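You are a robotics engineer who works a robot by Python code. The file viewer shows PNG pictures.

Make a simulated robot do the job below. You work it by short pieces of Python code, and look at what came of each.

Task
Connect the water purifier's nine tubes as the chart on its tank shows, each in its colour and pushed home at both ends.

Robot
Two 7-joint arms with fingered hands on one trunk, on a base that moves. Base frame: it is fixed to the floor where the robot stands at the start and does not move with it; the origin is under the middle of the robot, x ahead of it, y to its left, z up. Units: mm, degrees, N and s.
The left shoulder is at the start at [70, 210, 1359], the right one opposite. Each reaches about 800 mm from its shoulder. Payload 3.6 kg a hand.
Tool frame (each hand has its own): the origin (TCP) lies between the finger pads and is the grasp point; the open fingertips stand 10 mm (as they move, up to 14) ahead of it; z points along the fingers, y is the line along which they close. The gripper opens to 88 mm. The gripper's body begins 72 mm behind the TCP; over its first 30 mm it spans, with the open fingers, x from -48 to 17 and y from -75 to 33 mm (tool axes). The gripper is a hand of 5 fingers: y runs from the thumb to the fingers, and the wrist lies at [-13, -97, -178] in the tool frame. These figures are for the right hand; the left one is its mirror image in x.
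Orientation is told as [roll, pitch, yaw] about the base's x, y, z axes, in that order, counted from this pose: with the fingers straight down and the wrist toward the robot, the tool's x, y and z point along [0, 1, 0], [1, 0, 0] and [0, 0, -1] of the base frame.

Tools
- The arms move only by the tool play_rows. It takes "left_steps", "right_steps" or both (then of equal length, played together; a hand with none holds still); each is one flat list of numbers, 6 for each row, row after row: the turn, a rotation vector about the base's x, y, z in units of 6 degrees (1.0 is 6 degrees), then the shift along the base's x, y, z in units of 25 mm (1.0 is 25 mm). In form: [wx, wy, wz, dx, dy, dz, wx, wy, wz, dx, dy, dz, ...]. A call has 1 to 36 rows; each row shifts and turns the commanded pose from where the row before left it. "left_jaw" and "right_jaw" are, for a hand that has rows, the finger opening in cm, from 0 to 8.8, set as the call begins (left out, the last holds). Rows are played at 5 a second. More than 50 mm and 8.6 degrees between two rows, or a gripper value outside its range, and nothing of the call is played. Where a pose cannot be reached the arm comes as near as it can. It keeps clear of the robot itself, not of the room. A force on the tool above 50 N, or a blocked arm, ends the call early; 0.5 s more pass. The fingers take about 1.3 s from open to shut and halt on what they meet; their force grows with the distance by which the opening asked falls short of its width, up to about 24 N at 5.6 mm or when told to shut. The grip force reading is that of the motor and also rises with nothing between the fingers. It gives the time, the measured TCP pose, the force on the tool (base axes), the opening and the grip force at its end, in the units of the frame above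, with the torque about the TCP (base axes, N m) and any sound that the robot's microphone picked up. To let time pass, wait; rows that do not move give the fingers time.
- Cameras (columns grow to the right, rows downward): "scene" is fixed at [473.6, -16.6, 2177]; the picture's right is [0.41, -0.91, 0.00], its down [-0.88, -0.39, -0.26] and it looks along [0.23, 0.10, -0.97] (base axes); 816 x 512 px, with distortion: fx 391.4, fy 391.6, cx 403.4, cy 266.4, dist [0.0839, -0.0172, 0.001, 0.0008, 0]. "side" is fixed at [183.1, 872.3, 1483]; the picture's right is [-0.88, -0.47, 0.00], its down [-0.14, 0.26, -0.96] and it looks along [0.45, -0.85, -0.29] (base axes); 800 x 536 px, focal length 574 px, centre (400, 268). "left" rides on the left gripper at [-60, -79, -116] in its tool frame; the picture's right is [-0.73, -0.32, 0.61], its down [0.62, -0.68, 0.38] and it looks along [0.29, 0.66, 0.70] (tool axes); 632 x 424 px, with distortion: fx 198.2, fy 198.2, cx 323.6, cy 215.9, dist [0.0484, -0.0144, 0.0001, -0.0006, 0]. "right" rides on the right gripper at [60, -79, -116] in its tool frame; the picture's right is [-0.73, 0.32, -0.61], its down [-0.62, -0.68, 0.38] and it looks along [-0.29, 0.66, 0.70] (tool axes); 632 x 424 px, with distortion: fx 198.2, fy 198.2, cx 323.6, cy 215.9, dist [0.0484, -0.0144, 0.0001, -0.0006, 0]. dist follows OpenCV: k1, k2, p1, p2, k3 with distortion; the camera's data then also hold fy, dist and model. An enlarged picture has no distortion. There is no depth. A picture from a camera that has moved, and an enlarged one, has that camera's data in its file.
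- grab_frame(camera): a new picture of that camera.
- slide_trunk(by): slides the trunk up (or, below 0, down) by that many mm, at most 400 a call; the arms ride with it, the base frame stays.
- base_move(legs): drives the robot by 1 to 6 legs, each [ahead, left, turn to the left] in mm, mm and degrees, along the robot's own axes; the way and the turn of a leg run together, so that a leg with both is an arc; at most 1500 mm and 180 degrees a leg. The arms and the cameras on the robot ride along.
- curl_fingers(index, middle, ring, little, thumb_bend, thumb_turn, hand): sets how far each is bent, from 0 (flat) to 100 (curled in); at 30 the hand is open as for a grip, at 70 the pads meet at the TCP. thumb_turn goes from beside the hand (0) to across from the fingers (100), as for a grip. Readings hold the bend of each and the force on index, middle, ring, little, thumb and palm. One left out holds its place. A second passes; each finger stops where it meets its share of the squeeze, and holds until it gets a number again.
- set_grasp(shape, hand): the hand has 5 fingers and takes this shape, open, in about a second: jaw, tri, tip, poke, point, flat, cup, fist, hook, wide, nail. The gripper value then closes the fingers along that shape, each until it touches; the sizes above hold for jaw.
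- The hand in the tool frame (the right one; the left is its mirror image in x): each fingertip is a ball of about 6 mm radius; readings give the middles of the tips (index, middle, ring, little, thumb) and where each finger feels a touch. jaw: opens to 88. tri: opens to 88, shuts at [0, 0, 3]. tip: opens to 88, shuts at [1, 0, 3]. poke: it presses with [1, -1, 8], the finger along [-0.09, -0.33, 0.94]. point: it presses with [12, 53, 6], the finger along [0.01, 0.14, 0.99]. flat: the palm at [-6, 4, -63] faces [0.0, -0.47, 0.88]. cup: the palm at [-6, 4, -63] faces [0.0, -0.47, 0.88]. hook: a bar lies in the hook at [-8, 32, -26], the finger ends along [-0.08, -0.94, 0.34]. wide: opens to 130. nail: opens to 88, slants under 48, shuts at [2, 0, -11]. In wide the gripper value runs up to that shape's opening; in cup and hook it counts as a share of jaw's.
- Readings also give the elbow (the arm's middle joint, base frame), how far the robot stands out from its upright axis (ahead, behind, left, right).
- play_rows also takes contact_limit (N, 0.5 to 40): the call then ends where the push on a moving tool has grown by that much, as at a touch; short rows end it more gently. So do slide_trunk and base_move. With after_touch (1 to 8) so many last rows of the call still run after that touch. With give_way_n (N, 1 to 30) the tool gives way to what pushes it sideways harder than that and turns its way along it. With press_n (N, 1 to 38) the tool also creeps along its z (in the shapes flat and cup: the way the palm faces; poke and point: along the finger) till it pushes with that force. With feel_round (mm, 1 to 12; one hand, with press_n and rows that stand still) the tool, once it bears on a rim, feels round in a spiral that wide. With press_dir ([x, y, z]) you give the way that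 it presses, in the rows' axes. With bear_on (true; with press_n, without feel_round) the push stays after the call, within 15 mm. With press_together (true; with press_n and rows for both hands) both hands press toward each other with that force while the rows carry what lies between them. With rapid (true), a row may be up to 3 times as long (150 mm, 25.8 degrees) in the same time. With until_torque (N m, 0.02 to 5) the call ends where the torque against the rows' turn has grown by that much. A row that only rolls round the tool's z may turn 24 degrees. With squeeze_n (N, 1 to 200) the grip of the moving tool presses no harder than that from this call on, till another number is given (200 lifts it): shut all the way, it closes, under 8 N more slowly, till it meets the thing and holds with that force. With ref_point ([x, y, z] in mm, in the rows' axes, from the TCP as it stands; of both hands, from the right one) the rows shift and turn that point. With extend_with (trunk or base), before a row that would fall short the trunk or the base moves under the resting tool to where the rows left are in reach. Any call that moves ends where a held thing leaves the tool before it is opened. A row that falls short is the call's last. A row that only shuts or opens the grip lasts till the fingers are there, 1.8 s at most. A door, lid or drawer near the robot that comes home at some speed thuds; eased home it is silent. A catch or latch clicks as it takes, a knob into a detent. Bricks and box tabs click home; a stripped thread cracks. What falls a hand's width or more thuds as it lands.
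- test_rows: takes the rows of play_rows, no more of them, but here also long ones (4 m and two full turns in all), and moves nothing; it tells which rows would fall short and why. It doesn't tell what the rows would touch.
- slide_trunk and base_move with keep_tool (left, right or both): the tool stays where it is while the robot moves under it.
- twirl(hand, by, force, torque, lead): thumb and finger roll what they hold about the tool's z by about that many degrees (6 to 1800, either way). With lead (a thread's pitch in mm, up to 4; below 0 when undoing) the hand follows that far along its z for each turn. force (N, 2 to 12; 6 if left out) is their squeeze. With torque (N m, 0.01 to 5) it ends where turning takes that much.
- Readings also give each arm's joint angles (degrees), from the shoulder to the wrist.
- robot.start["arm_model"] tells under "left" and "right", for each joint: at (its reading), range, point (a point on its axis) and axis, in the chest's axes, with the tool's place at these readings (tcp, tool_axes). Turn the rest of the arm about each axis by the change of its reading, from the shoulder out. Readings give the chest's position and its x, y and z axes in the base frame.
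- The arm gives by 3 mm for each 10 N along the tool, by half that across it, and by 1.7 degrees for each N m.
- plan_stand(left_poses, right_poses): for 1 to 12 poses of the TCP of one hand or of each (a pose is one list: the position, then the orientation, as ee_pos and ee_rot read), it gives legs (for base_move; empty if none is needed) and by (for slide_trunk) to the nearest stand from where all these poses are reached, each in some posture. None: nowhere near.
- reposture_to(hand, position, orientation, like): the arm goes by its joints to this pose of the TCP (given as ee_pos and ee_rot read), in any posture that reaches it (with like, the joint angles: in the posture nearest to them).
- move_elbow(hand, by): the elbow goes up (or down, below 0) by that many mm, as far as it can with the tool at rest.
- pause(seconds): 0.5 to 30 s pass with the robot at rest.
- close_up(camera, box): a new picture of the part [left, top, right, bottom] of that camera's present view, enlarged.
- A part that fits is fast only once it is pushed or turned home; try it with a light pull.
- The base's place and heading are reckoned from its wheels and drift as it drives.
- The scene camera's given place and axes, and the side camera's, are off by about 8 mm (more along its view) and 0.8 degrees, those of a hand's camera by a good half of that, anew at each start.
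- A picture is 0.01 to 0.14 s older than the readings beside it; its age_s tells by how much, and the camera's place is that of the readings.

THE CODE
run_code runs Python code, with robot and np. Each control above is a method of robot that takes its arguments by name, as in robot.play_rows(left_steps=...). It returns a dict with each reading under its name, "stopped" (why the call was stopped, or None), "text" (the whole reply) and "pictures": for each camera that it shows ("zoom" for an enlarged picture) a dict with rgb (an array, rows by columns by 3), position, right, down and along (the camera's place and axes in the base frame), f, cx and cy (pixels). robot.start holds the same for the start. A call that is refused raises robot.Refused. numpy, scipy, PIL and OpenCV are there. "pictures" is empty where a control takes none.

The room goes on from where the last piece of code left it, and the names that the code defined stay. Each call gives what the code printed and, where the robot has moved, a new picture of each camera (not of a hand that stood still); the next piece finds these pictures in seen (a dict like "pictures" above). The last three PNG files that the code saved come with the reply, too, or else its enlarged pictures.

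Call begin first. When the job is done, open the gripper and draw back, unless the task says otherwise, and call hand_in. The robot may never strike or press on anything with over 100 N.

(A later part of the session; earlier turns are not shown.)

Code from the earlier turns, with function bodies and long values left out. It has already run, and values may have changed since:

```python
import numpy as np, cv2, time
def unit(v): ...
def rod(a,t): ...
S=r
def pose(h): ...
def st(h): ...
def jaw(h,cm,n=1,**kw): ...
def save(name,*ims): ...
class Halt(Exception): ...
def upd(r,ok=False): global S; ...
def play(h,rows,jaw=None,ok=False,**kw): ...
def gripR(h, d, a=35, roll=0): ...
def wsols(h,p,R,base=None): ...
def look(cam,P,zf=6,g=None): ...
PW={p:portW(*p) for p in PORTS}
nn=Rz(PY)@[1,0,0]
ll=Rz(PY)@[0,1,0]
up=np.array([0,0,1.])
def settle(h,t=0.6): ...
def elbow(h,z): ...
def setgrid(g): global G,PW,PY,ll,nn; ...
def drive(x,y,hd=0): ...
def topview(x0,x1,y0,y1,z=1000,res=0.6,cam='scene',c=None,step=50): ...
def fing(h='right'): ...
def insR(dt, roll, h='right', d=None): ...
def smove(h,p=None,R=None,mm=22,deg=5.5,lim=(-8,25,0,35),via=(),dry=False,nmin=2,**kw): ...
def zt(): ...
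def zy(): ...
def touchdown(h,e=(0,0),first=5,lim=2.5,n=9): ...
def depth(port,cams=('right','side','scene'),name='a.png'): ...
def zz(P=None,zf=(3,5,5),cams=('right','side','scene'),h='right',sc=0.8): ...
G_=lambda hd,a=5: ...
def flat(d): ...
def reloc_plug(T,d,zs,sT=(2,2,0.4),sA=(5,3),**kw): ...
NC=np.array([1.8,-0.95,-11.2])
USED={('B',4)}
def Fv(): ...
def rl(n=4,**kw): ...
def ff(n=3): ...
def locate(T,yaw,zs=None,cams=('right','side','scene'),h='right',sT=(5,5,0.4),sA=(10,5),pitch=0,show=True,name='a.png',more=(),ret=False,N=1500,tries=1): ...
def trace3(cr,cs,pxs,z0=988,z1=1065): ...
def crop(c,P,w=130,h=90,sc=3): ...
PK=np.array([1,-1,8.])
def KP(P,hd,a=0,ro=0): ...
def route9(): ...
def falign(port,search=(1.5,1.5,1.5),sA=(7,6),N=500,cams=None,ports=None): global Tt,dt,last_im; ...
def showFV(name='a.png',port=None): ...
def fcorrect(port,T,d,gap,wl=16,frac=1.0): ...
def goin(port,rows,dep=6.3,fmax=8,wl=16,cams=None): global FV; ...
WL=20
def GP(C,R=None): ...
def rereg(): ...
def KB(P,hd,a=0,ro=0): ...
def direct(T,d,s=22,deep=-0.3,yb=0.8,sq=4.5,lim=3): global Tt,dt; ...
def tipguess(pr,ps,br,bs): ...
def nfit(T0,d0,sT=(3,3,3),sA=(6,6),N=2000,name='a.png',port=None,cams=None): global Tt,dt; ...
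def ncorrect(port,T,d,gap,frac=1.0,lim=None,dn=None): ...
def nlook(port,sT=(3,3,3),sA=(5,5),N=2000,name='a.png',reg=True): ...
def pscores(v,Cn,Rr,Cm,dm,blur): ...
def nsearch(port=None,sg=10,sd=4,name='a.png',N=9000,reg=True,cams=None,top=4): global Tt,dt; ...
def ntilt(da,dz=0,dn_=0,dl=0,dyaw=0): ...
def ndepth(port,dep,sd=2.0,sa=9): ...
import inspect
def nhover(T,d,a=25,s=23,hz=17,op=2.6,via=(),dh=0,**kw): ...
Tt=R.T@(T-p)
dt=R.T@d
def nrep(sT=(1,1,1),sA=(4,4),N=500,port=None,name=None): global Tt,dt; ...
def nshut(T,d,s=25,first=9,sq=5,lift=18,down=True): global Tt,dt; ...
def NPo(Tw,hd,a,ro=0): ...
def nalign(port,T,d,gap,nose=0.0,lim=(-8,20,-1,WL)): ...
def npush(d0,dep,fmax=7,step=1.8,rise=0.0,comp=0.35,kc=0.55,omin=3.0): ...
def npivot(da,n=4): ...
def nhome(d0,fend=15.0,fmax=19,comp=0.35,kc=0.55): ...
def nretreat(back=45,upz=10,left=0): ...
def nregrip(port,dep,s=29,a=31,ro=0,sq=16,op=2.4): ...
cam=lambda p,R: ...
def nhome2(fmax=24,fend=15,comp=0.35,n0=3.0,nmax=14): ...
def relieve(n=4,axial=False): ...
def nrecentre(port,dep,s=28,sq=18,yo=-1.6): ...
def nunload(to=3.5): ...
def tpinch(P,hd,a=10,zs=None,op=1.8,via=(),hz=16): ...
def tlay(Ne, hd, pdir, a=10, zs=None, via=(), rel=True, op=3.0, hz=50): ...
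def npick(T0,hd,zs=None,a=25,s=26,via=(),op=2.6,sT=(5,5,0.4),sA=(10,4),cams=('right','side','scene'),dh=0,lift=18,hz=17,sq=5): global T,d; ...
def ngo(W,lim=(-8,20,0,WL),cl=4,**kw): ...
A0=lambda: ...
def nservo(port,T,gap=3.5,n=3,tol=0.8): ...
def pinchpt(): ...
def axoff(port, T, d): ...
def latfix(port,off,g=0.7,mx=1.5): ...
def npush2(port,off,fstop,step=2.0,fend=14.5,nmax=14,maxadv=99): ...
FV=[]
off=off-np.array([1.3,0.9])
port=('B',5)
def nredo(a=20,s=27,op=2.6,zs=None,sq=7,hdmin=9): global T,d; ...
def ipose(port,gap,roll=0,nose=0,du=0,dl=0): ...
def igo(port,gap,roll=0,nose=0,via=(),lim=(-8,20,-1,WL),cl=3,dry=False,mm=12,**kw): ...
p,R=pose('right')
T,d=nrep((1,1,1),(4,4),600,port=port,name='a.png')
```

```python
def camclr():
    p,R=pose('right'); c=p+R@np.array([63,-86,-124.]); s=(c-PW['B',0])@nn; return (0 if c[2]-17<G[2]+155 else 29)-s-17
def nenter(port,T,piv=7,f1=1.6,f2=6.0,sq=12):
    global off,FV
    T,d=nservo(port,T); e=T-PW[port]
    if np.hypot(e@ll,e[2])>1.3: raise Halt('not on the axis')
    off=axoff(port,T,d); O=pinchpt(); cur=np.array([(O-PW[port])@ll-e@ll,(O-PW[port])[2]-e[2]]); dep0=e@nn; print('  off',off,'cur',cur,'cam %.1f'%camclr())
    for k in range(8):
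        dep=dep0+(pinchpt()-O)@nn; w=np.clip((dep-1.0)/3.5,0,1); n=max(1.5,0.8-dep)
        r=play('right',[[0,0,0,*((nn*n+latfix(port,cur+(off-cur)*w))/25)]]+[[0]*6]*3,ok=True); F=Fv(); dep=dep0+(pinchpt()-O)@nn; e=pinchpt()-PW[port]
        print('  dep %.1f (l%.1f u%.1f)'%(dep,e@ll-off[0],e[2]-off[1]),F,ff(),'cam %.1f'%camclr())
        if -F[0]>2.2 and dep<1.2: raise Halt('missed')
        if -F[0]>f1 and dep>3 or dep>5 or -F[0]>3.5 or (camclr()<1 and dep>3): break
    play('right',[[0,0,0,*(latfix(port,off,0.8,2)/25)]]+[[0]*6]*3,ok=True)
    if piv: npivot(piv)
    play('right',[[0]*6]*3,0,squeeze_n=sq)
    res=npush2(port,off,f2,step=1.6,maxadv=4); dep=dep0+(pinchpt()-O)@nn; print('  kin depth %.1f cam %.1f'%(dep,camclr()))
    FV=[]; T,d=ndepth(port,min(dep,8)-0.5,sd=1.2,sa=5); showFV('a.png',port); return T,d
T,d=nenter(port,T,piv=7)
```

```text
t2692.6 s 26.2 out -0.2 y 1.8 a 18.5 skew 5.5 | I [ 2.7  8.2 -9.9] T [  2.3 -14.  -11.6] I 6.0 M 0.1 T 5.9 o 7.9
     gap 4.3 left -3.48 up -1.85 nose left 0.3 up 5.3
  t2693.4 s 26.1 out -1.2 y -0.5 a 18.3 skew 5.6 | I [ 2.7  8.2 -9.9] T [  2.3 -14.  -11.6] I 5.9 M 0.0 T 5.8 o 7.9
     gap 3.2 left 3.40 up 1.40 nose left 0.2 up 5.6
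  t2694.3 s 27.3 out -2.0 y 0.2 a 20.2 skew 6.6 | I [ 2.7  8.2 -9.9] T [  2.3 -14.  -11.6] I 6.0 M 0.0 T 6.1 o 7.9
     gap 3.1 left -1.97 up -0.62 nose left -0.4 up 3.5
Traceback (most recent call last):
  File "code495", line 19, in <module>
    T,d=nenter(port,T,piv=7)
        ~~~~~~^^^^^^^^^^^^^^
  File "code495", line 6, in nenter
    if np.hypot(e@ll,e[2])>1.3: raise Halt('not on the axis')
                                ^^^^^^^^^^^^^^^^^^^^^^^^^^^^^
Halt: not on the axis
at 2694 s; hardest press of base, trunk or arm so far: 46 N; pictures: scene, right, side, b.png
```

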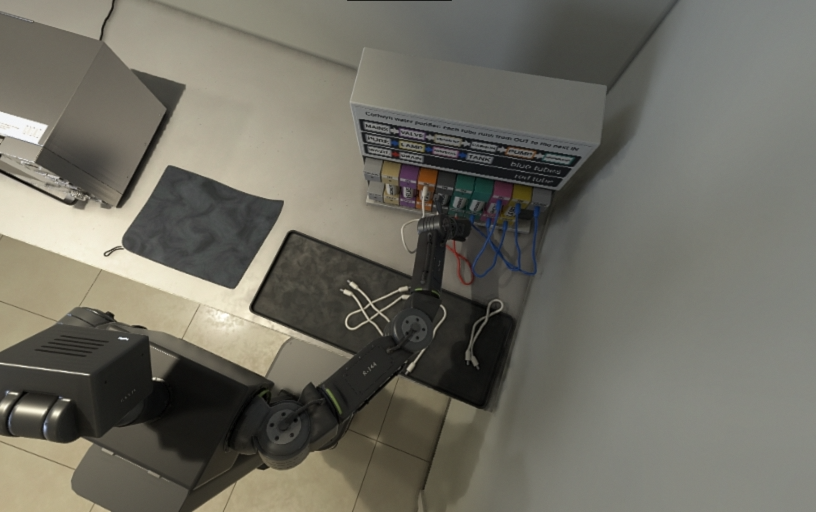

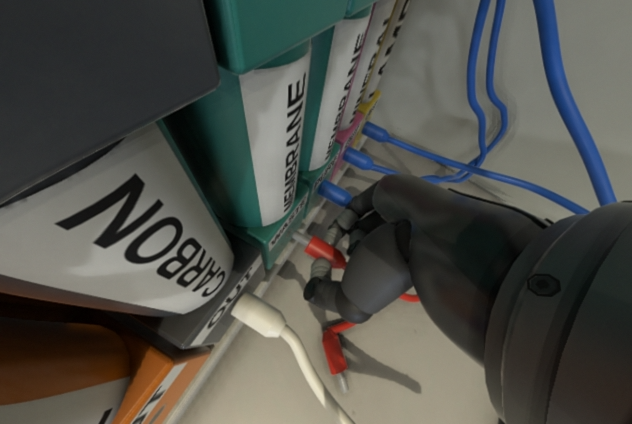

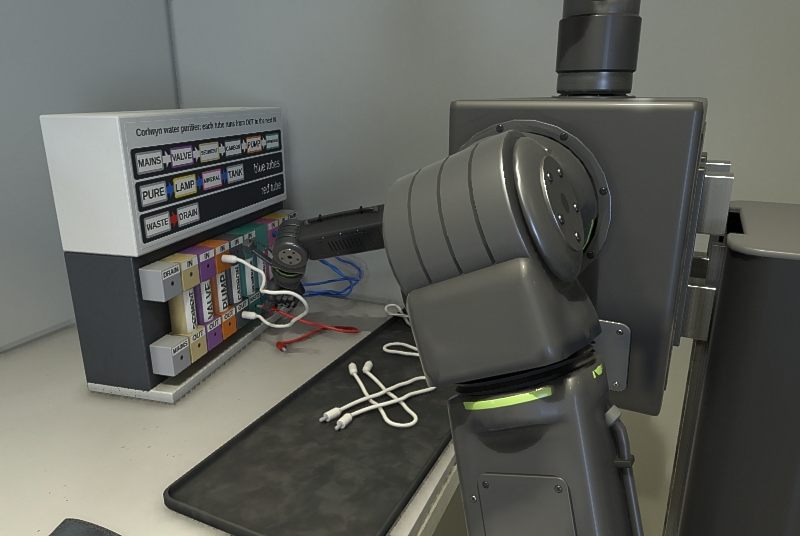

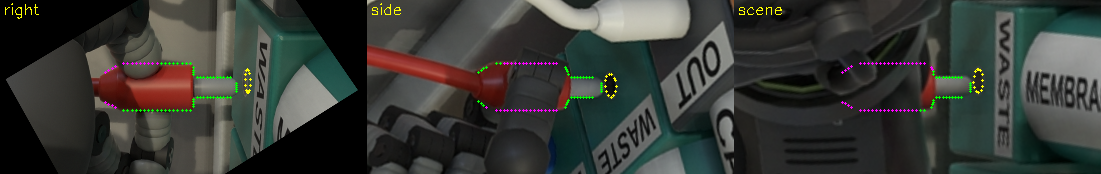

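```python
p0=pose('right')[0]
for k in range(2):
    upd(robot.pause(seconds=0.8)); e=pose('right')[0]-p0; print(e@nn,e@ll,e[2],S['chest position'])
T,d=nrep((0.6,0.6,0.6),(2,2),300,port=port)
for k in range(3):
    e=PW[port]-nn*3.2-T
    if np.hypot(e@ll,e[2])<0.7: break
    p0=pose('right')[0]; play('right',[[0,0,0,*(e*0.25/25)]]*2+[[0]*6]*4); m=pose('right')[0]-p0; print('cmd',(e*0.5)@nn,(e*0.5)@ll,e[2]*0.5,'moved',m@nn,m@ll,m[2],S['chest position'])
    T,d=nrep((0.6,0.6,0.6),(2,2),300,port=port,name='a.png')
```

```text
-0.17443941402485696 0.13989600006677366 -0.09999999999990905 [221.4, 333.0, 1400.8]
-0.17443941402485696 0.13989600006677366 -0.09999999999990905 [221.4, 333.0, 1400.8]
  t2695.9 s 27.6 out -1.2 y 0.9 a 18.2 skew 5.2 | I [ 2.7  8.2 -9.9] T [  2.3 -14.  -11.6] I 6.0 M 0.0 T 6.0 o 7.9
     gap 3.0 left -1.91 up -0.64 nose left 0.6 up 5.7
cmd -0.07926448613102552 0.9545979806722223 0.3209175652949625 moved 1.0290106553962939 1.9264311747583704 1.099999999999909 [221.4, 333.0, 1400.8]
  t2697.2 s 26.5 out -1.4 y 0.3 a 18.1 skew 5.0 | I [ 2.7  8.2 -9.9] T [  2.3 -14.  -11.6] I 5.9 M 0.0 T 6.1 o 7.9
     gap 3.2 left 0.63 up 0.74 nose left 0.8 up 5.9
cmd -0.01594200120410241 -0.31539482484021375 -0.3687997252339983 moved -0.9716743799818658 -0.7112305528355646 -0.2999999999999545 [221.4, 333.0, 1400.8]
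  t2698.5 s 26.7 out -0.7 y 1.0 a 17.9 skew 4.2 | I [ 2.7  8.2 -9.9] T [  2.3 -14.  -11.6] I 6.0 M 0.1 T 6.0 o 7.9
     gap 3.8 left -0.27 up -0.23 nose left 1.5 up 6.2
at 2699 s; hardest press of base, trunk or arm so far: 46 N; pictures: scene, side, a.png
```

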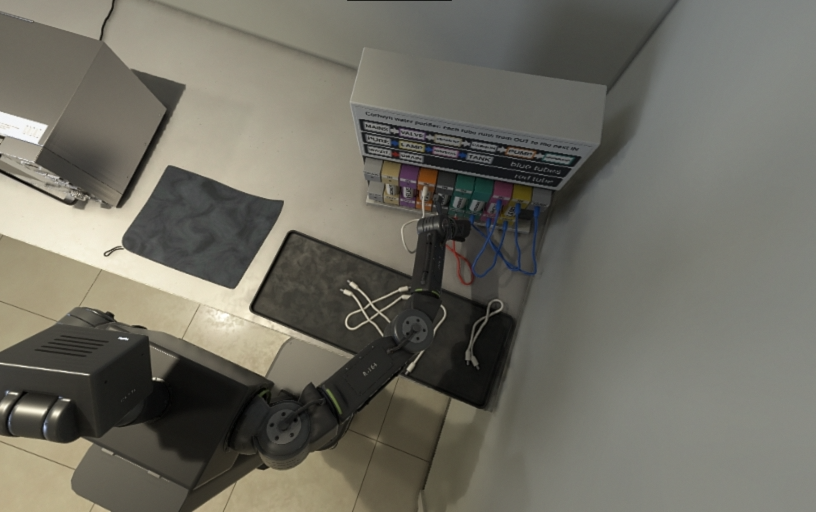

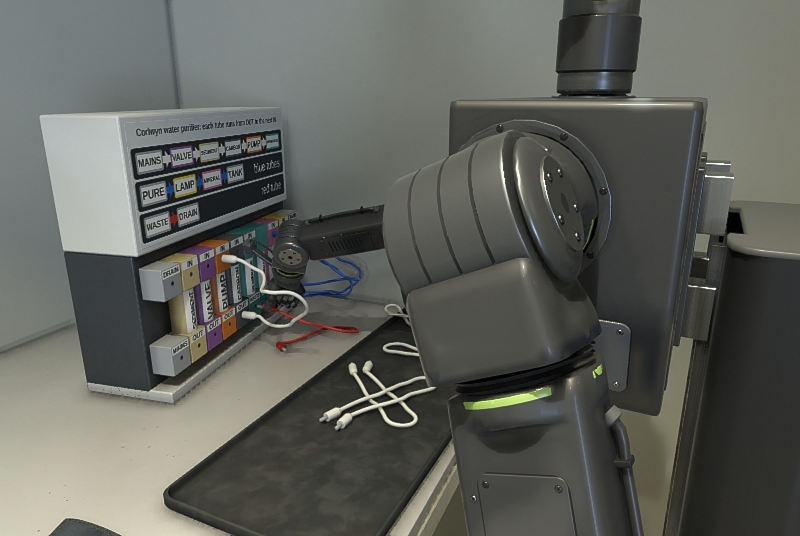

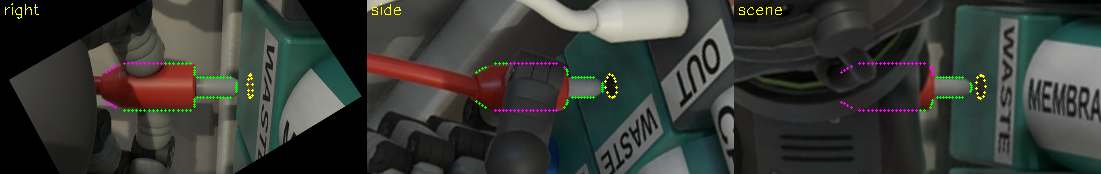

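```python
def nservo(port,T,gap=3.5,n=5,tol=0.75):
    for k in range(n):
        e=PW[port]-nn*gap-T; en=e@nn; el=e-nn*en
        if np.linalg.norm(el)>tol or abs(en)>1.5: play('right',[[0,0,0,*((el*0.5+nn*en*0.9)/50)]]*2+[[0]*6]*3)
        T,d=nrep((0.6,0.6,0.6),(2,2),300,port=port,name='b.png'); e=T-PW[port]
        if np.hypot(e@ll,e[2])<tol and -e@nn<gap+1.5: break
    return T,d
def latfix(port,off,g=0.45,mx=1.2):
    e=pinchpt()-PW[port]; return ll*float(np.clip(g*(off[0]-e@ll),-mx,mx))+up*float(np.clip((g+0.15)*(off[1]-e[2]),-mx,mx))
T,d=nenter(port,T,piv=7)
```

```text
t2698.5 s 26.7 out -0.7 y 1.0 a 17.8 skew 4.2 | I [ 2.7  8.2 -9.9] T [  2.3 -14.  -11.6] I 6.0 M 0.1 T 6.0 o 7.9
     gap 3.8 left -0.27 up -0.21 nose left 1.5 up 6.3
  off [ 1.12 -0.44] cur [ 0.4  -3.36] cam 13.5
  dep 1.0 (l-0.8 u-1.8) [-0.09  0.17 -0.11] I 6.1 M 0.1 T 5.9 o 7.9 cam 8.6
  dep 2.8 (l-1.4 u-3.8) [-0.67 -0.09 -0.27] I 6.0 M 0.0 T 6.1 o 7.9 cam 6.8
  dep 2.5 (l-1.6 u-1.7) [-1.86 -0.17 -0.18] I 6.3 M 0.0 T 6.1 o 7.9 cam 7.2
  dep 4.8 (l0.4 u-3.0) [-2.98 -0.95 -0.63] I 6.8 M 0.1 T 6.0 o 7.9 cam 4.9
  pivot F [-2.22 -0.93 -1.19] I 6.7 M 0.0 T 5.8 o 7.9 [6.7, 0.0, 0.0, 0.0, 5.8, 0.0] tilt 31.7
c1.6 n-19.5 (l1.2 u-0.4) Fn -2.8 Fl -0.9 Fu -1.0 I 12.3 M 0.0 T 11.2 o 7.1
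c3.2 n-19.4 (l-1.8 u0.4) Fn -4.5 Fl -0.4 Fu -1.0 I 12.1 M 0.0 T 11.4 o 7.1
c4.8 n-17.2 (l-0.1 u-0.6) Fn -6.5 Fl -0.6 Fu -1.1 I 12.6 M 0.1 T 11.7 o 7.2
force [12.6, 0.1, 0.1, 0.0, 11.7, 0.1]
  kin depth 9.3 cam 17.9
  depth 7.5 left -0.5 up -0.2 nose left -1.7 up -0.7 F [-6.54 -0.64 -1.1 ]
at 2708 s; hardest press of base, trunk or arm so far: 46 N; pictures: scene, right, side, b.png, a.png
```

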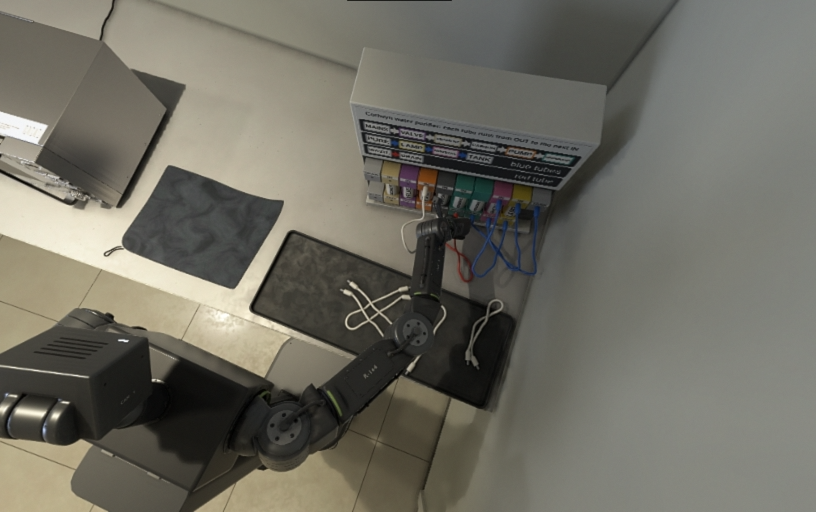

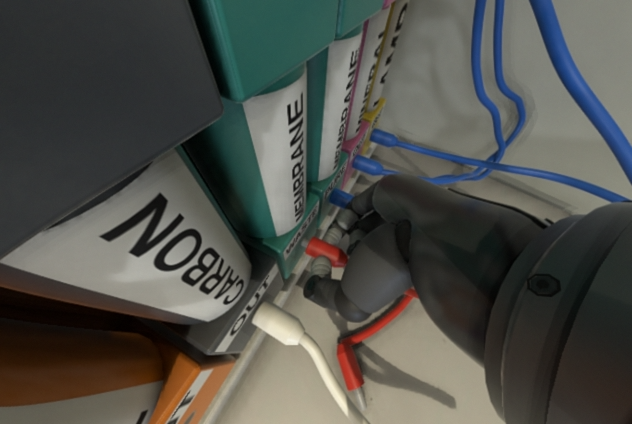

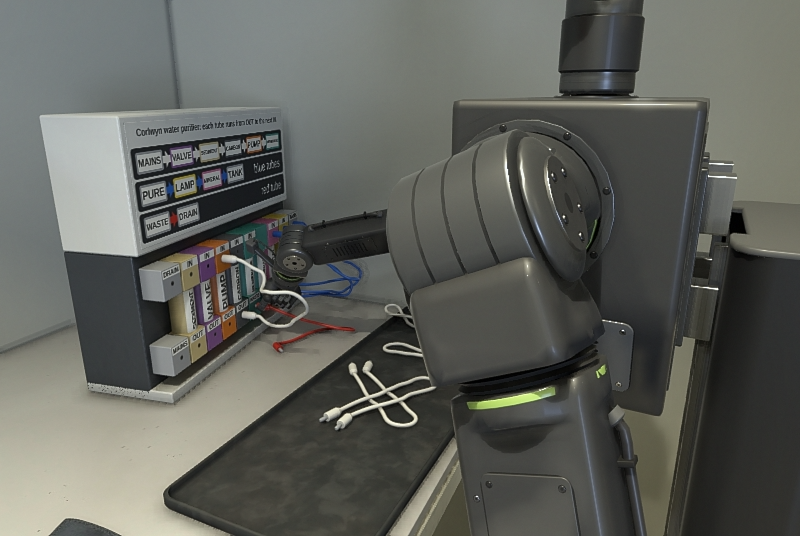

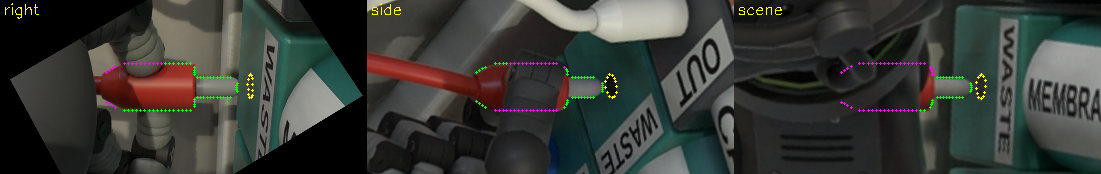

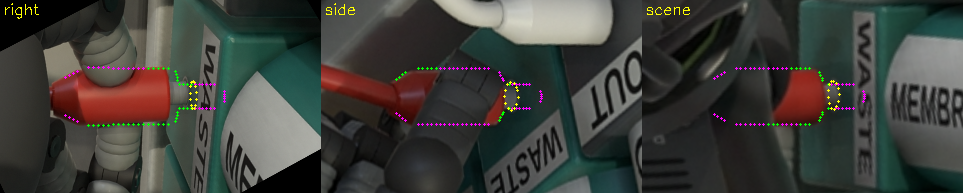

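```python
def nfinish(port,back=45,upz=10,left=0,fstop=21):
    play('right',[[0]*6]*3,0,squeeze_n=20); res=npush2(port,off,fstop,step=2.0); im=look('right',PW[port]-nn*8,9)['rgb']; save('b.png',im)
    if res not in ('home','snapped late'): return res
    nunload(); jaw('right',2.0,4); fing(); nretreat(back=back,upz=upz,left=left); USED.add(port); rl(); depth(port); return res
nfinish(port); save('c.png',topview(700,960,-130,130,z=995,res=0.45,cam='side'))
```

```text
>> heard: snap
c2.0 n-17.8 (l-2.2 u-0.8) Fn -8.0 Fl -2.3 Fu -2.6 I 20.4 M 0.1 T 17.0 o 7.2
c4.0 n-16.6 (l-1.5 u-0.0) Fn -10.0 Fl -2.4 Fu -3.0 I 21.1 M 0.0 T 17.0 o 7.2
c6.0 n-15.7 (l-0.5 u-0.3) Fn -12.1 Fl -3.4 Fu -3.1 I 21.8 M 0.1 T 17.2 o 7.4
c8.0 n-11.4 (l0.1 u-1.0) Fn -9.4 Fl -4.2 Fu -3.0 I 21.6 M 0.0 T 16.9 o 7.4 SNAP
c10.0 n-11.4 (l-0.0 u-0.7) Fn -12.2 Fl -3.2 Fu -4.4 I 22.2 M 0.0 T 16.7 o 6.8
c12.0 n-10.0 (l0.1 u0.7) Fn -16.0 Fl -2.6 Fu -5.1 I 22.4 M 0.0 T 17.2 o 6.8
home [22.4, 0.0, 0.1, 0.0, 17.2, 0.0]
  unloaded [-2.17 -3.98 -4.01]
  tips [[2.1, 15.7, -10.1], [-8.5, -3.1, -40.5], [1.7, -17.0, -11.4]] touch [[-7.7, 0.8, -19.7]] f [0.0, 0.9, 0.1, 0.0, 0.1, 0.0] open 20.7 grip 0.0 t 2718.6
  off target by 3.4 mm 0.1 deg [0.99 1.48 2.9 ]
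reloc [('T4', 0.8), ('T5', 0.92), ('B3', 0.98)] change [-0.88 -1.4  -1.27  0.02] rms 0.03
fit T [ 969.41   12.08 1059.29] d [0.98 0.21 0.01] yaw 11.9 pitch 0.4 ['right 42/42/73', 'side 40/42/71', 'scene 39/42/71']
('B', 5) depth 13.18
at 2722 s; hardest press of base, trunk or arm so far: 46 N; pictures: scene, right, side, b.png, a.png, c.png
```

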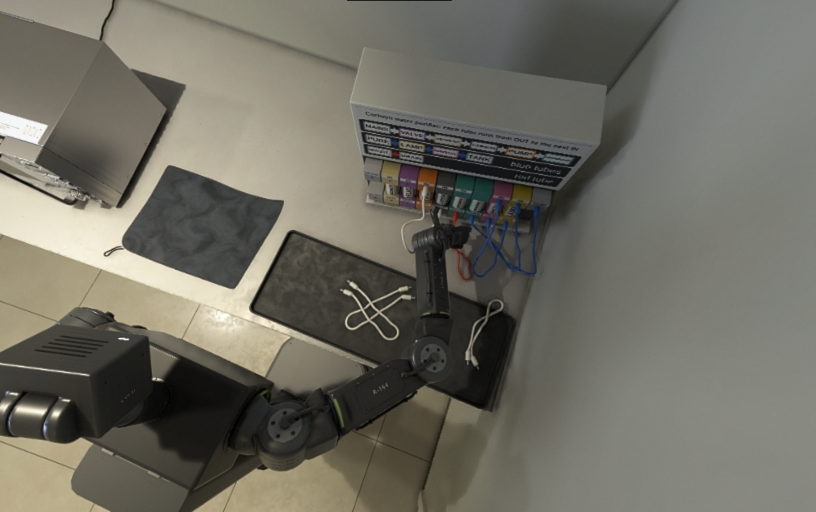

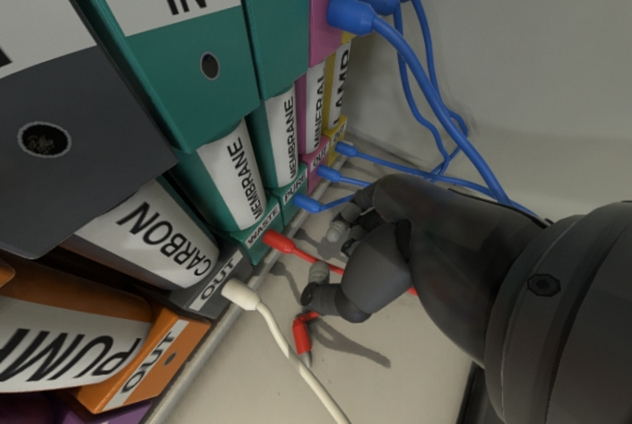

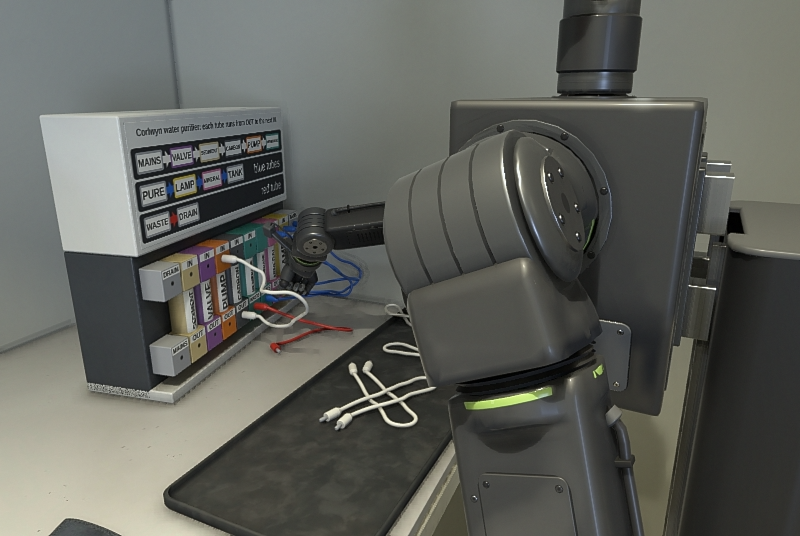

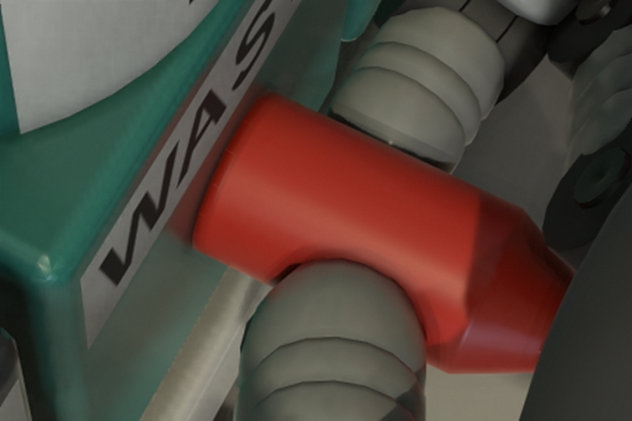

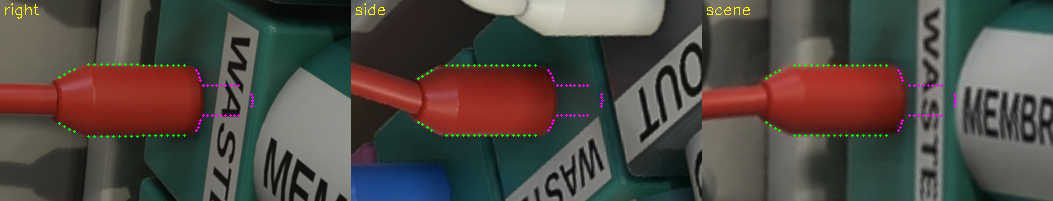

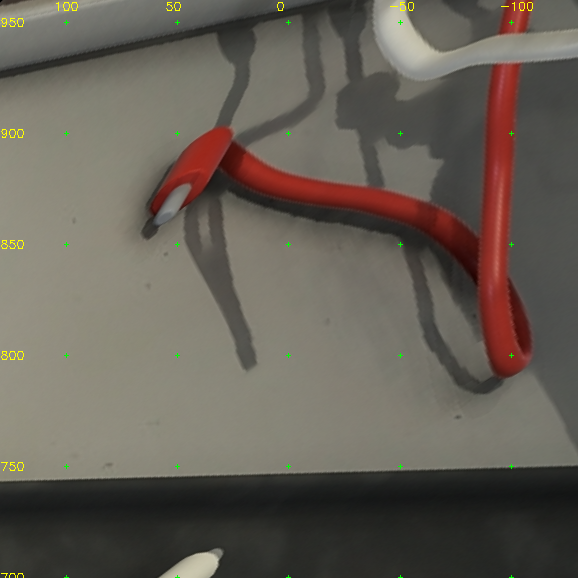

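```python
p,R=pose('right'); smove('right',[760,0,1130],G_(35,22),via=[(p-nn*70+up*8,R)],contact_limit=3,ok=True); drive(190,430,-0.3)
smove('right',[640,200,1110],G_(85,10)); settle('right',0.5); rereg(); st('right')
port=('B',3)
save('a.png',topview(480,760,-100,300,z=zy()+5,res=0.4,cam='side'),); save('b.png',topview(540,740,120,330,z=zy()+7,res=0.3,cam='right'))
```

```text
base [188.3, 430.6, -0.5]
reloc [('T0', 0.98), ('T1', 0.98), ('T2', 0.96), ('T4', 0.79), ('T5', 0.96), ('B3', 0.99), ('B0', 0.99), ('B1', 0.99), ('B2', 0.98)] change [ 0.57  0.42 -0.46  0.13] rms 0.10
reloc [('T0', 0.98), ('T1', 0.98), ('T2', 0.96), ('B0', 0.99)] change [ 0.18  0.05 -0.17  0.  ] rms 0.07
right t 2734.6 p [639.2, 201.8, 1109.6] rot [10.2, -0.1, -5.1] F [0.0, -0.5, 0.6] M [-0.01, -0.01, 0.01] open 20.7 grip 0.1 
   q [57.9, 70.5, -79.8, 129.5, 35.0, -59.8, 79.5] elbow [366.9, -65.9, 1337.7]
at 2735 s; hardest press of base, trunk or arm so far: 46 N; pictures: scene, right, left, side, a.png, b.png
```

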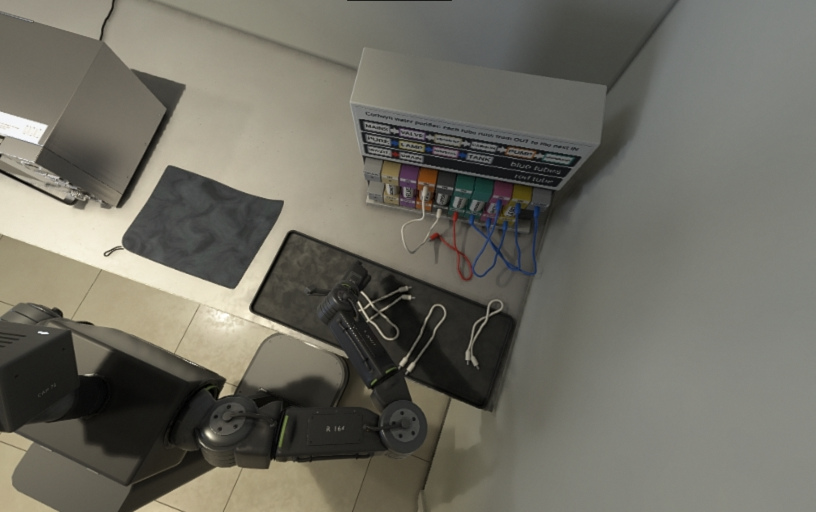

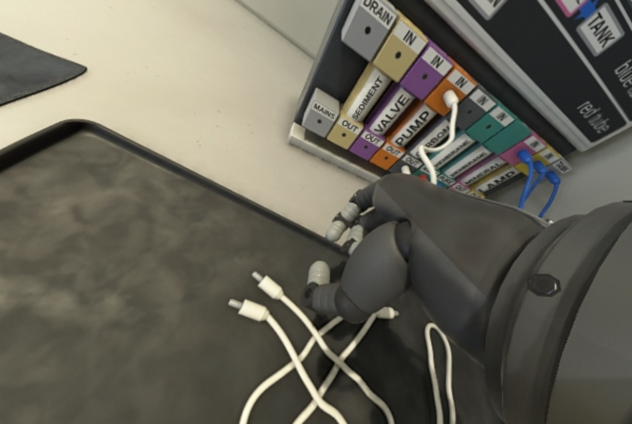

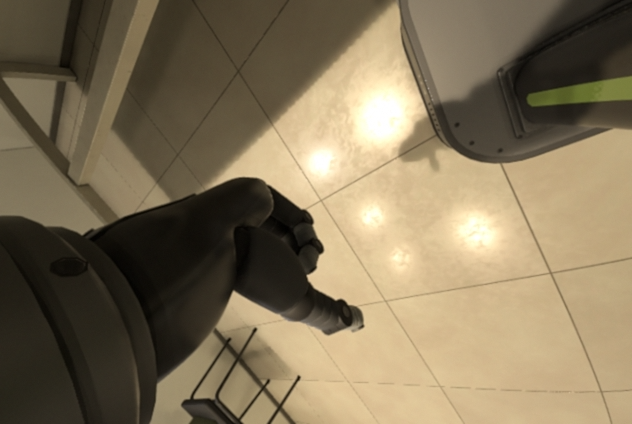

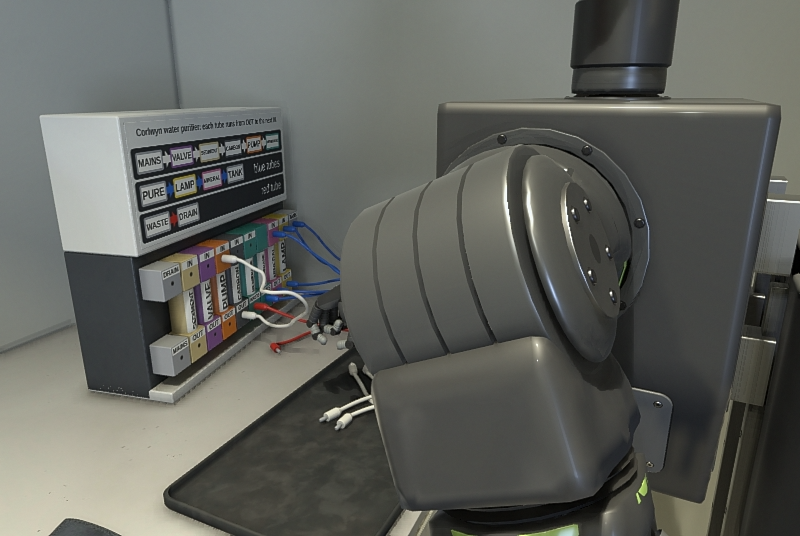

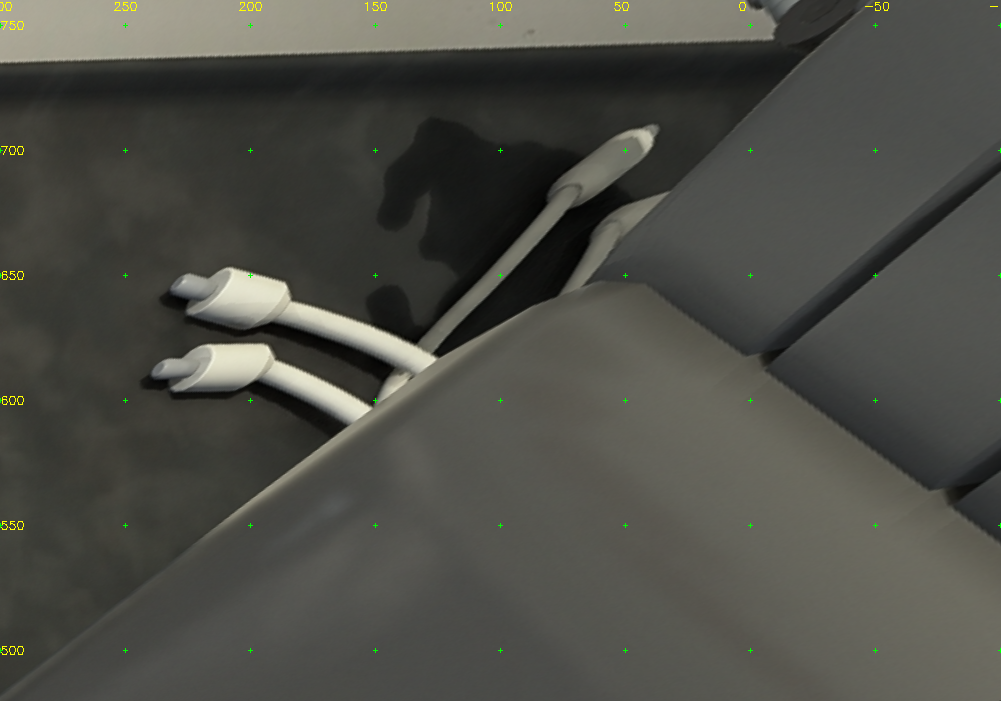

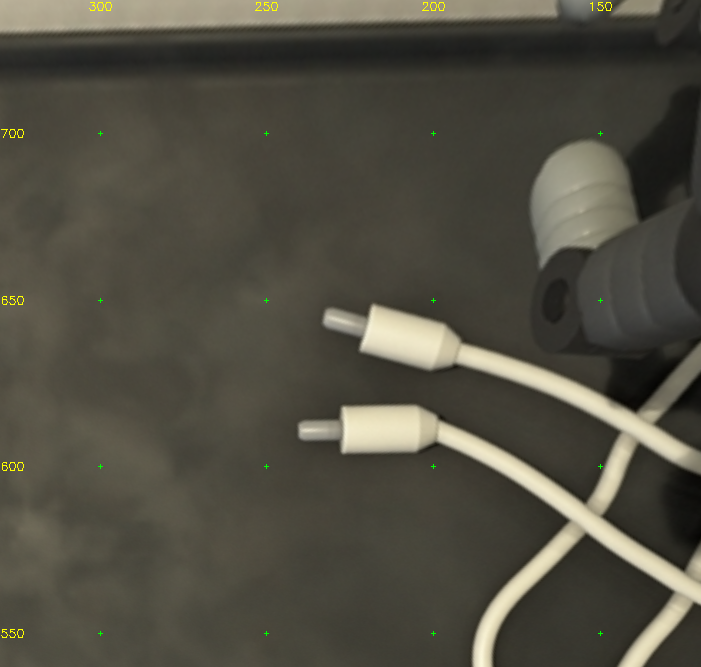

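```python
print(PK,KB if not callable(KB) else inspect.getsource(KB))
def sweep(P0,P1,hd,zs,a=0,via=(),more=()):
    if S['right_shape']!='poke': upd(robot.set_grasp(shape='poke',hand='right'))
    R=G_(hd,a); tip=np.array(S['right_fingertips'][0]); f=lambda P,h: (np.array([P[0],P[1],zs+h])-R@tip,R)
    smove('right',*f(P0,22),via=list(via)+[f(P0,50)],contact_limit=4); e=f(P0,22)[0]-pose('right')[0]
    touchdown('right',e[:2],first=9,lim=2.0); h=(pose('right')[0]+R@tip)[2]-zs; print('  tip height %.1f'%h,pose('right')[0]+R@tip)
    if h>10.5: raise Halt('finger stands on something')
    smove('right',*f(P1,h+1.6),via=[f(P0,h+1.6)]+[f(q,h+1.6) for q in more],mm=8,contact_limit=3,ok=True)
    u=unit(np.array([P1[0],P1[1],0.])-np.array([*(more[-1] if more else P0)[:2],0.])); p=pose('right')[0]
    smove('right',p-u*5+[0,0,55],R,via=[(p-u*5+[0,0,4],R)],mm=14,contact_limit=3,ok=True); settle('right',0.5)
sweep([620,187],[572,200],85,zy())
upd(robot.set_grasp(shape='nail',hand='right')); smove('right',[640,185,1075],G_(78,18),jaw=2.6); settle('right',0.5)
save('a.png',topview(520,740,120,330,z=zy()+7,res=0.3,cam='right'))
```

```text
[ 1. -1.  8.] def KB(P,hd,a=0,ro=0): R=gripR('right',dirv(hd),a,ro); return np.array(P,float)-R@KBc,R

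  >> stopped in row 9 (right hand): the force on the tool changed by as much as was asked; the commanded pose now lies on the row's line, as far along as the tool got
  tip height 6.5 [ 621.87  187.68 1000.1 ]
at 2753 s; hardest press of base, trunk or arm so far: 46 N; pictures: scene, right, side, a.png
```

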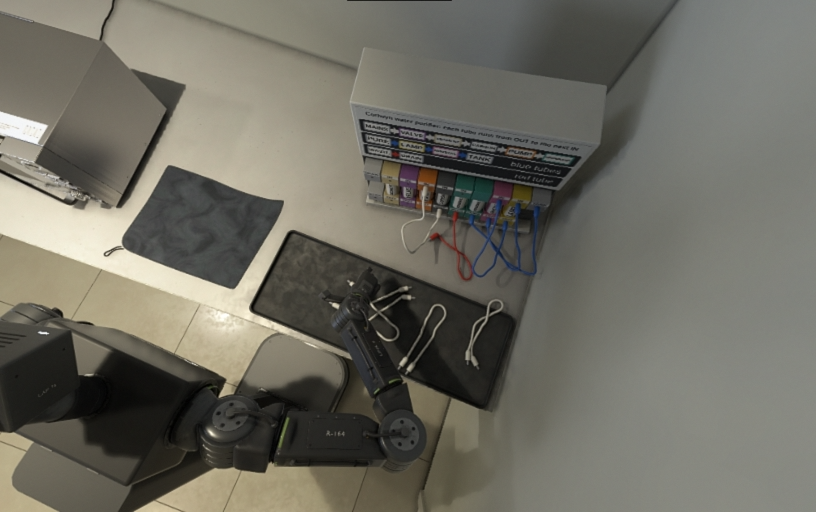

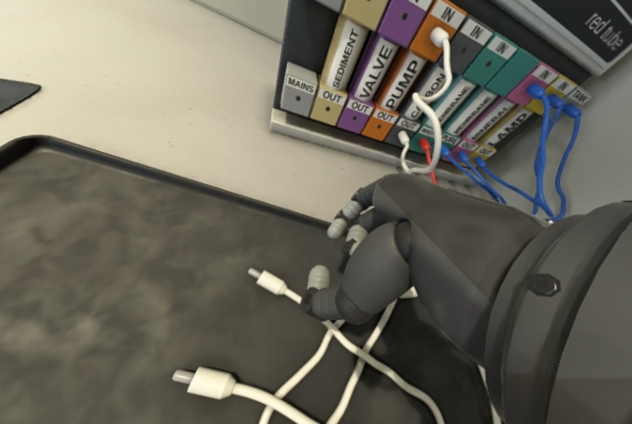

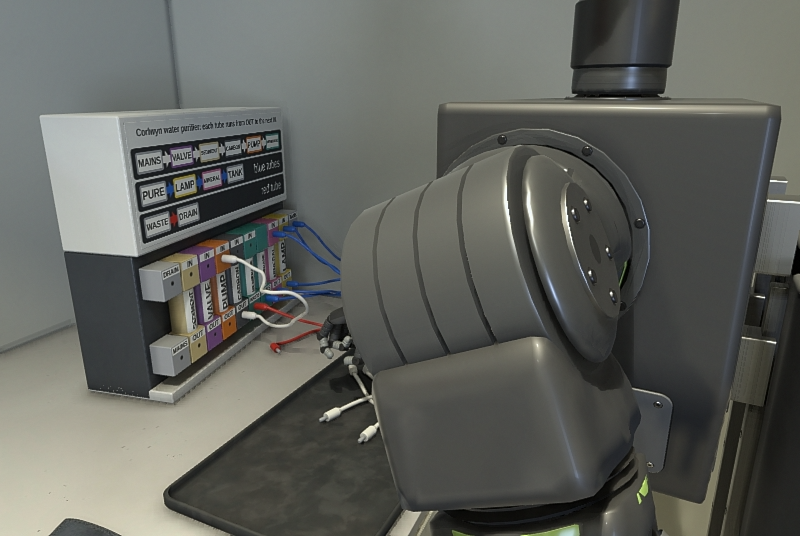

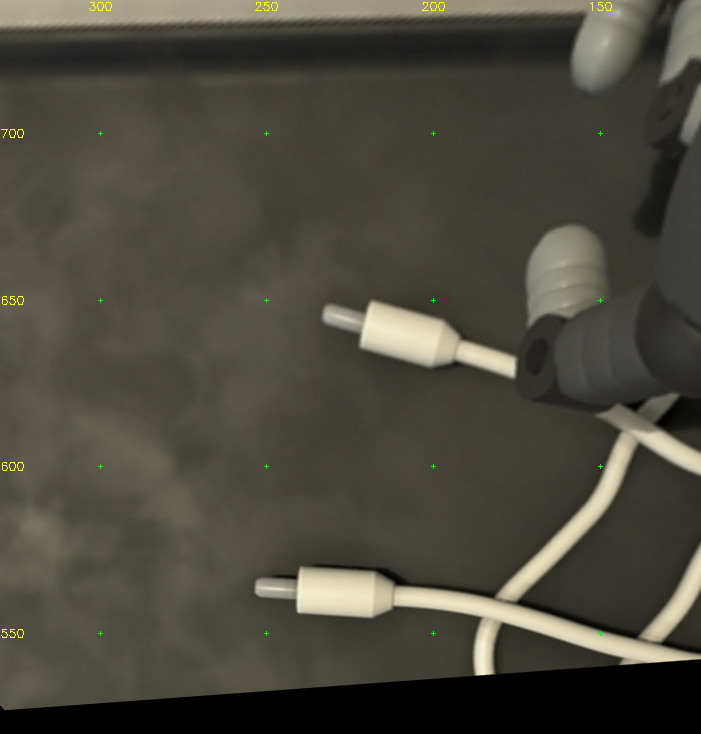

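```python
npick([646,233],75,zs=zy(),a=22,s=27,dh=4,sq=9)
p,R=pose('right'); smove('right',p+[10,5,50],R,mm=12); settle('right',0.5); T,d=nrep((1.5,1.5,1.5),(6,14),1500,name='c.png'); st('right')
```

```text
fit T [ 644.52  232.25 1000.95] d [0.23 0.97 0.02] yaw 76.9 pitch 1.3 ['right 26/53/77', 'side 60/71/77', 'scene 33/45/75']
fit T [ 644.72  232.23 1000.96] d [0.26 0.97 0.01] yaw 75.0 pitch 0.3 ['right 30/47/77', 'side 64/66/77', 'scene 42/46/75']
  >> stopped in row 8 (right hand): the force on the tool changed by as much as was asked; the commanded pose now lies on the row's line, as far along as the tool got
  NC-C [ 2.77 -0.51  1.45] touch [[-2.9, -21.3, -6.0]] [0.0, 0.0, 0.0, 0.0, 2.3, 0.0]
  tips [[4.1, 7.4, -9.9], [-6.9, -2.3, -48.4], [1.8, -12.9, -11.5]] touch [[3.5, 4.9, -10.2], [1.1, -10.5, -11.1]] f [8.6, 0.0, 0.1, 0.1, 10.4, 0.0] open 7.9 grip 8.4 t 2762.6
  tips [[3.2, 8.8, -10.1], [-7.5, -1.0, -47.9], [3.5, -14.5, -12.0]] touch [[2.8, 4.2, -9.7], [2.8, -8.7, -10.1]] f [3.9, 0.1, 0.1, 0.1, 4.0, 0.0] open 7.9 grip 4.5 t 2763.8
  t2763.8 s 26.6 out 1.3 y 0.6 a 19.7 skew 6.8 | I [  3.2   8.8 -10.1] T [  3.5 -14.5 -12. ] I 3.9 M 0.1 T 4.0 o 7.9
  t2766.1 s 26.2 out 1.5 y 0.2 a 14.1 skew 5.3 | I [  3.2   8.8 -10.1] T [  3.5 -14.5 -12. ] I 3.9 M 0.1 T 4.1 o 8.0
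right t 2766.1 p [650.6, 212.3, 1056.6] rot [22.1, -0.3, -8.9] F [-0.4, 0.0, -0.5] M [-0.01, 0.02, -0.01] open 8.0 grip 3.8 
   q [49.2, 68.7, -81.0, 121.4, 24.6, -43.6, 92.3] elbow [362.9, -60.5, 1315.5]
at 2766 s; hardest press of base, trunk or arm so far: 46 N; pictures: scene, right, side, b.png, a.png, c.png
```

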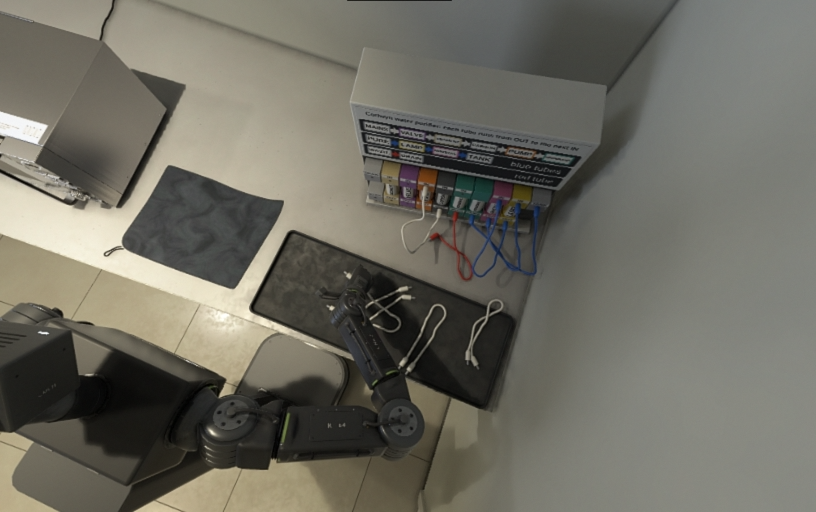

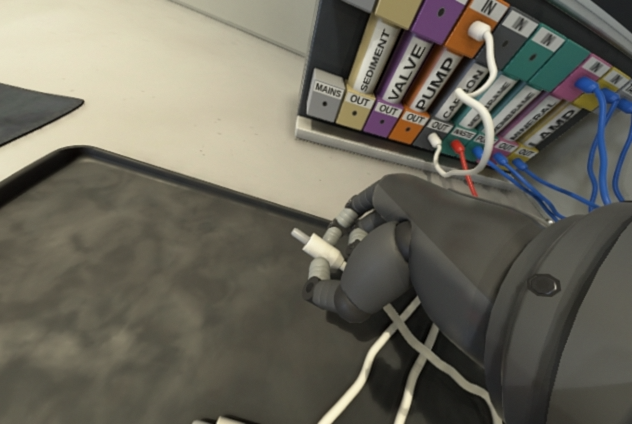

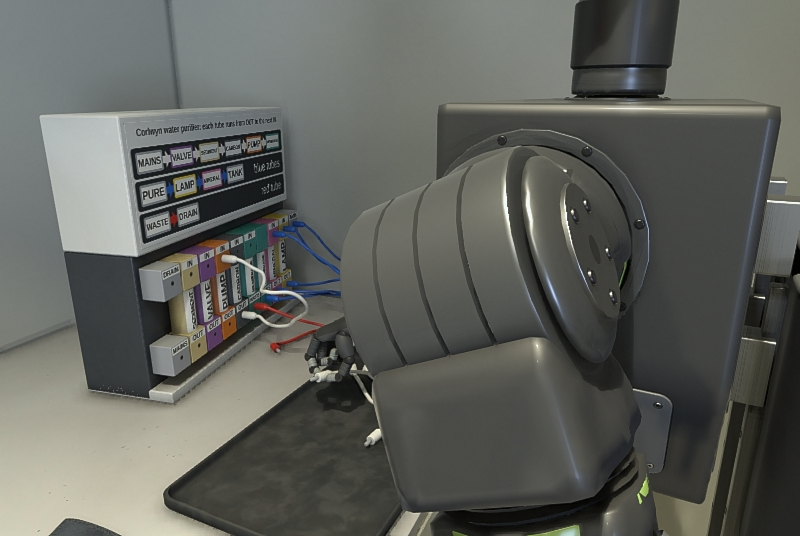

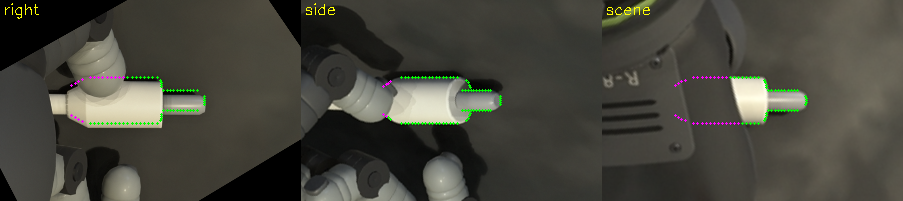

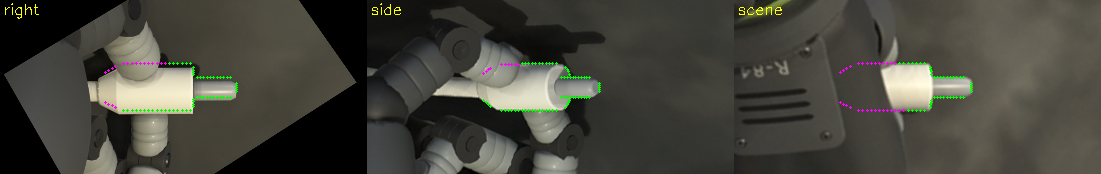

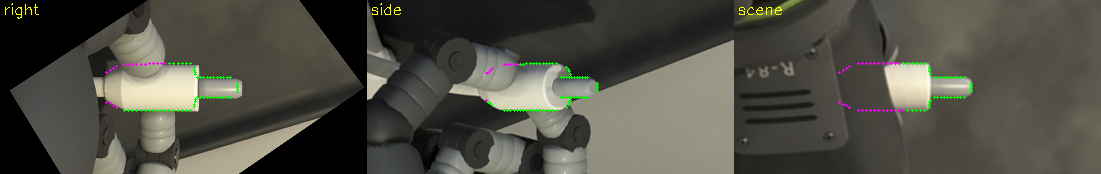

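```python
def reach(p1,R1,base=None):
    Q,E,mg,W=wsols('right',p1,R1,base); k=(Q[:,5]<0)&(E[:,2]>1120)
    if not k.any(): return 'none'
    i=np.where(k)[0][mg[k].argmax()]; return 'mg %.0f q %s E %s'%(mg[i],Q[i].round().astype(int).tolist(),E[i].round().astype(int).tolist())
cz=S['chest position'][2]
for base in ((188,430,0,cz),(200,470,0,cz),(170,520,0,cz)):
  for ro in (0,-15,-30):
    print(base[:2],ro,[reach(*ipose(port,g,ro,6),base) for g in (40,-22)])
save('a.png',*zz([860,85,1110],zf=(2,5,6)))
```

```text
(188, 430) 0 ['mg 24 q [82, 31, -118, 57, 53, -57, 131] E [531, 84, 1350]', 'none']
(188, 430) -15 ['mg 18 q [39, 0, 4, 56, -49, -63, 84] E [477, 217, 1183]', 'none']
(188, 430) -30 ['mg 17 q [39, 1, -4, 48, -65, -64, 99] E [477, 218, 1183]', 'none']
(200, 470) 0 ['mg 26 q [82, 37, -117, 60, 51, -55, 129] E [528, 97, 1352]', 'none']
(200, 470) -15 ['mg 22 q [37, 1, 12, 60, -49, -59, 77] E [480, 251, 1175]', 'none']
(200, 470) -30 ['mg 22 q [36, 2, 3, 54, -66, -59, 93] E [476, 249, 1171]', 'none']
(170, 520) 0 ['mg 34 q [76, 32, -109, 37, 57, -47, 111] E [506, 172, 1325]', 'none']
(170, 520) -15 ['mg 30 q [48, 7, 12, 39, -49, -51, 82] E [486, 265, 1220]', 'none']
(170, 520) -30 ['mg 30 q [48, 7, 3, 32, -69, -51, 102] E [487, 270, 1219]', 'none']
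at 2766 s; hardest press of base, trunk or arm so far: 46 N; pictures: a.png
```

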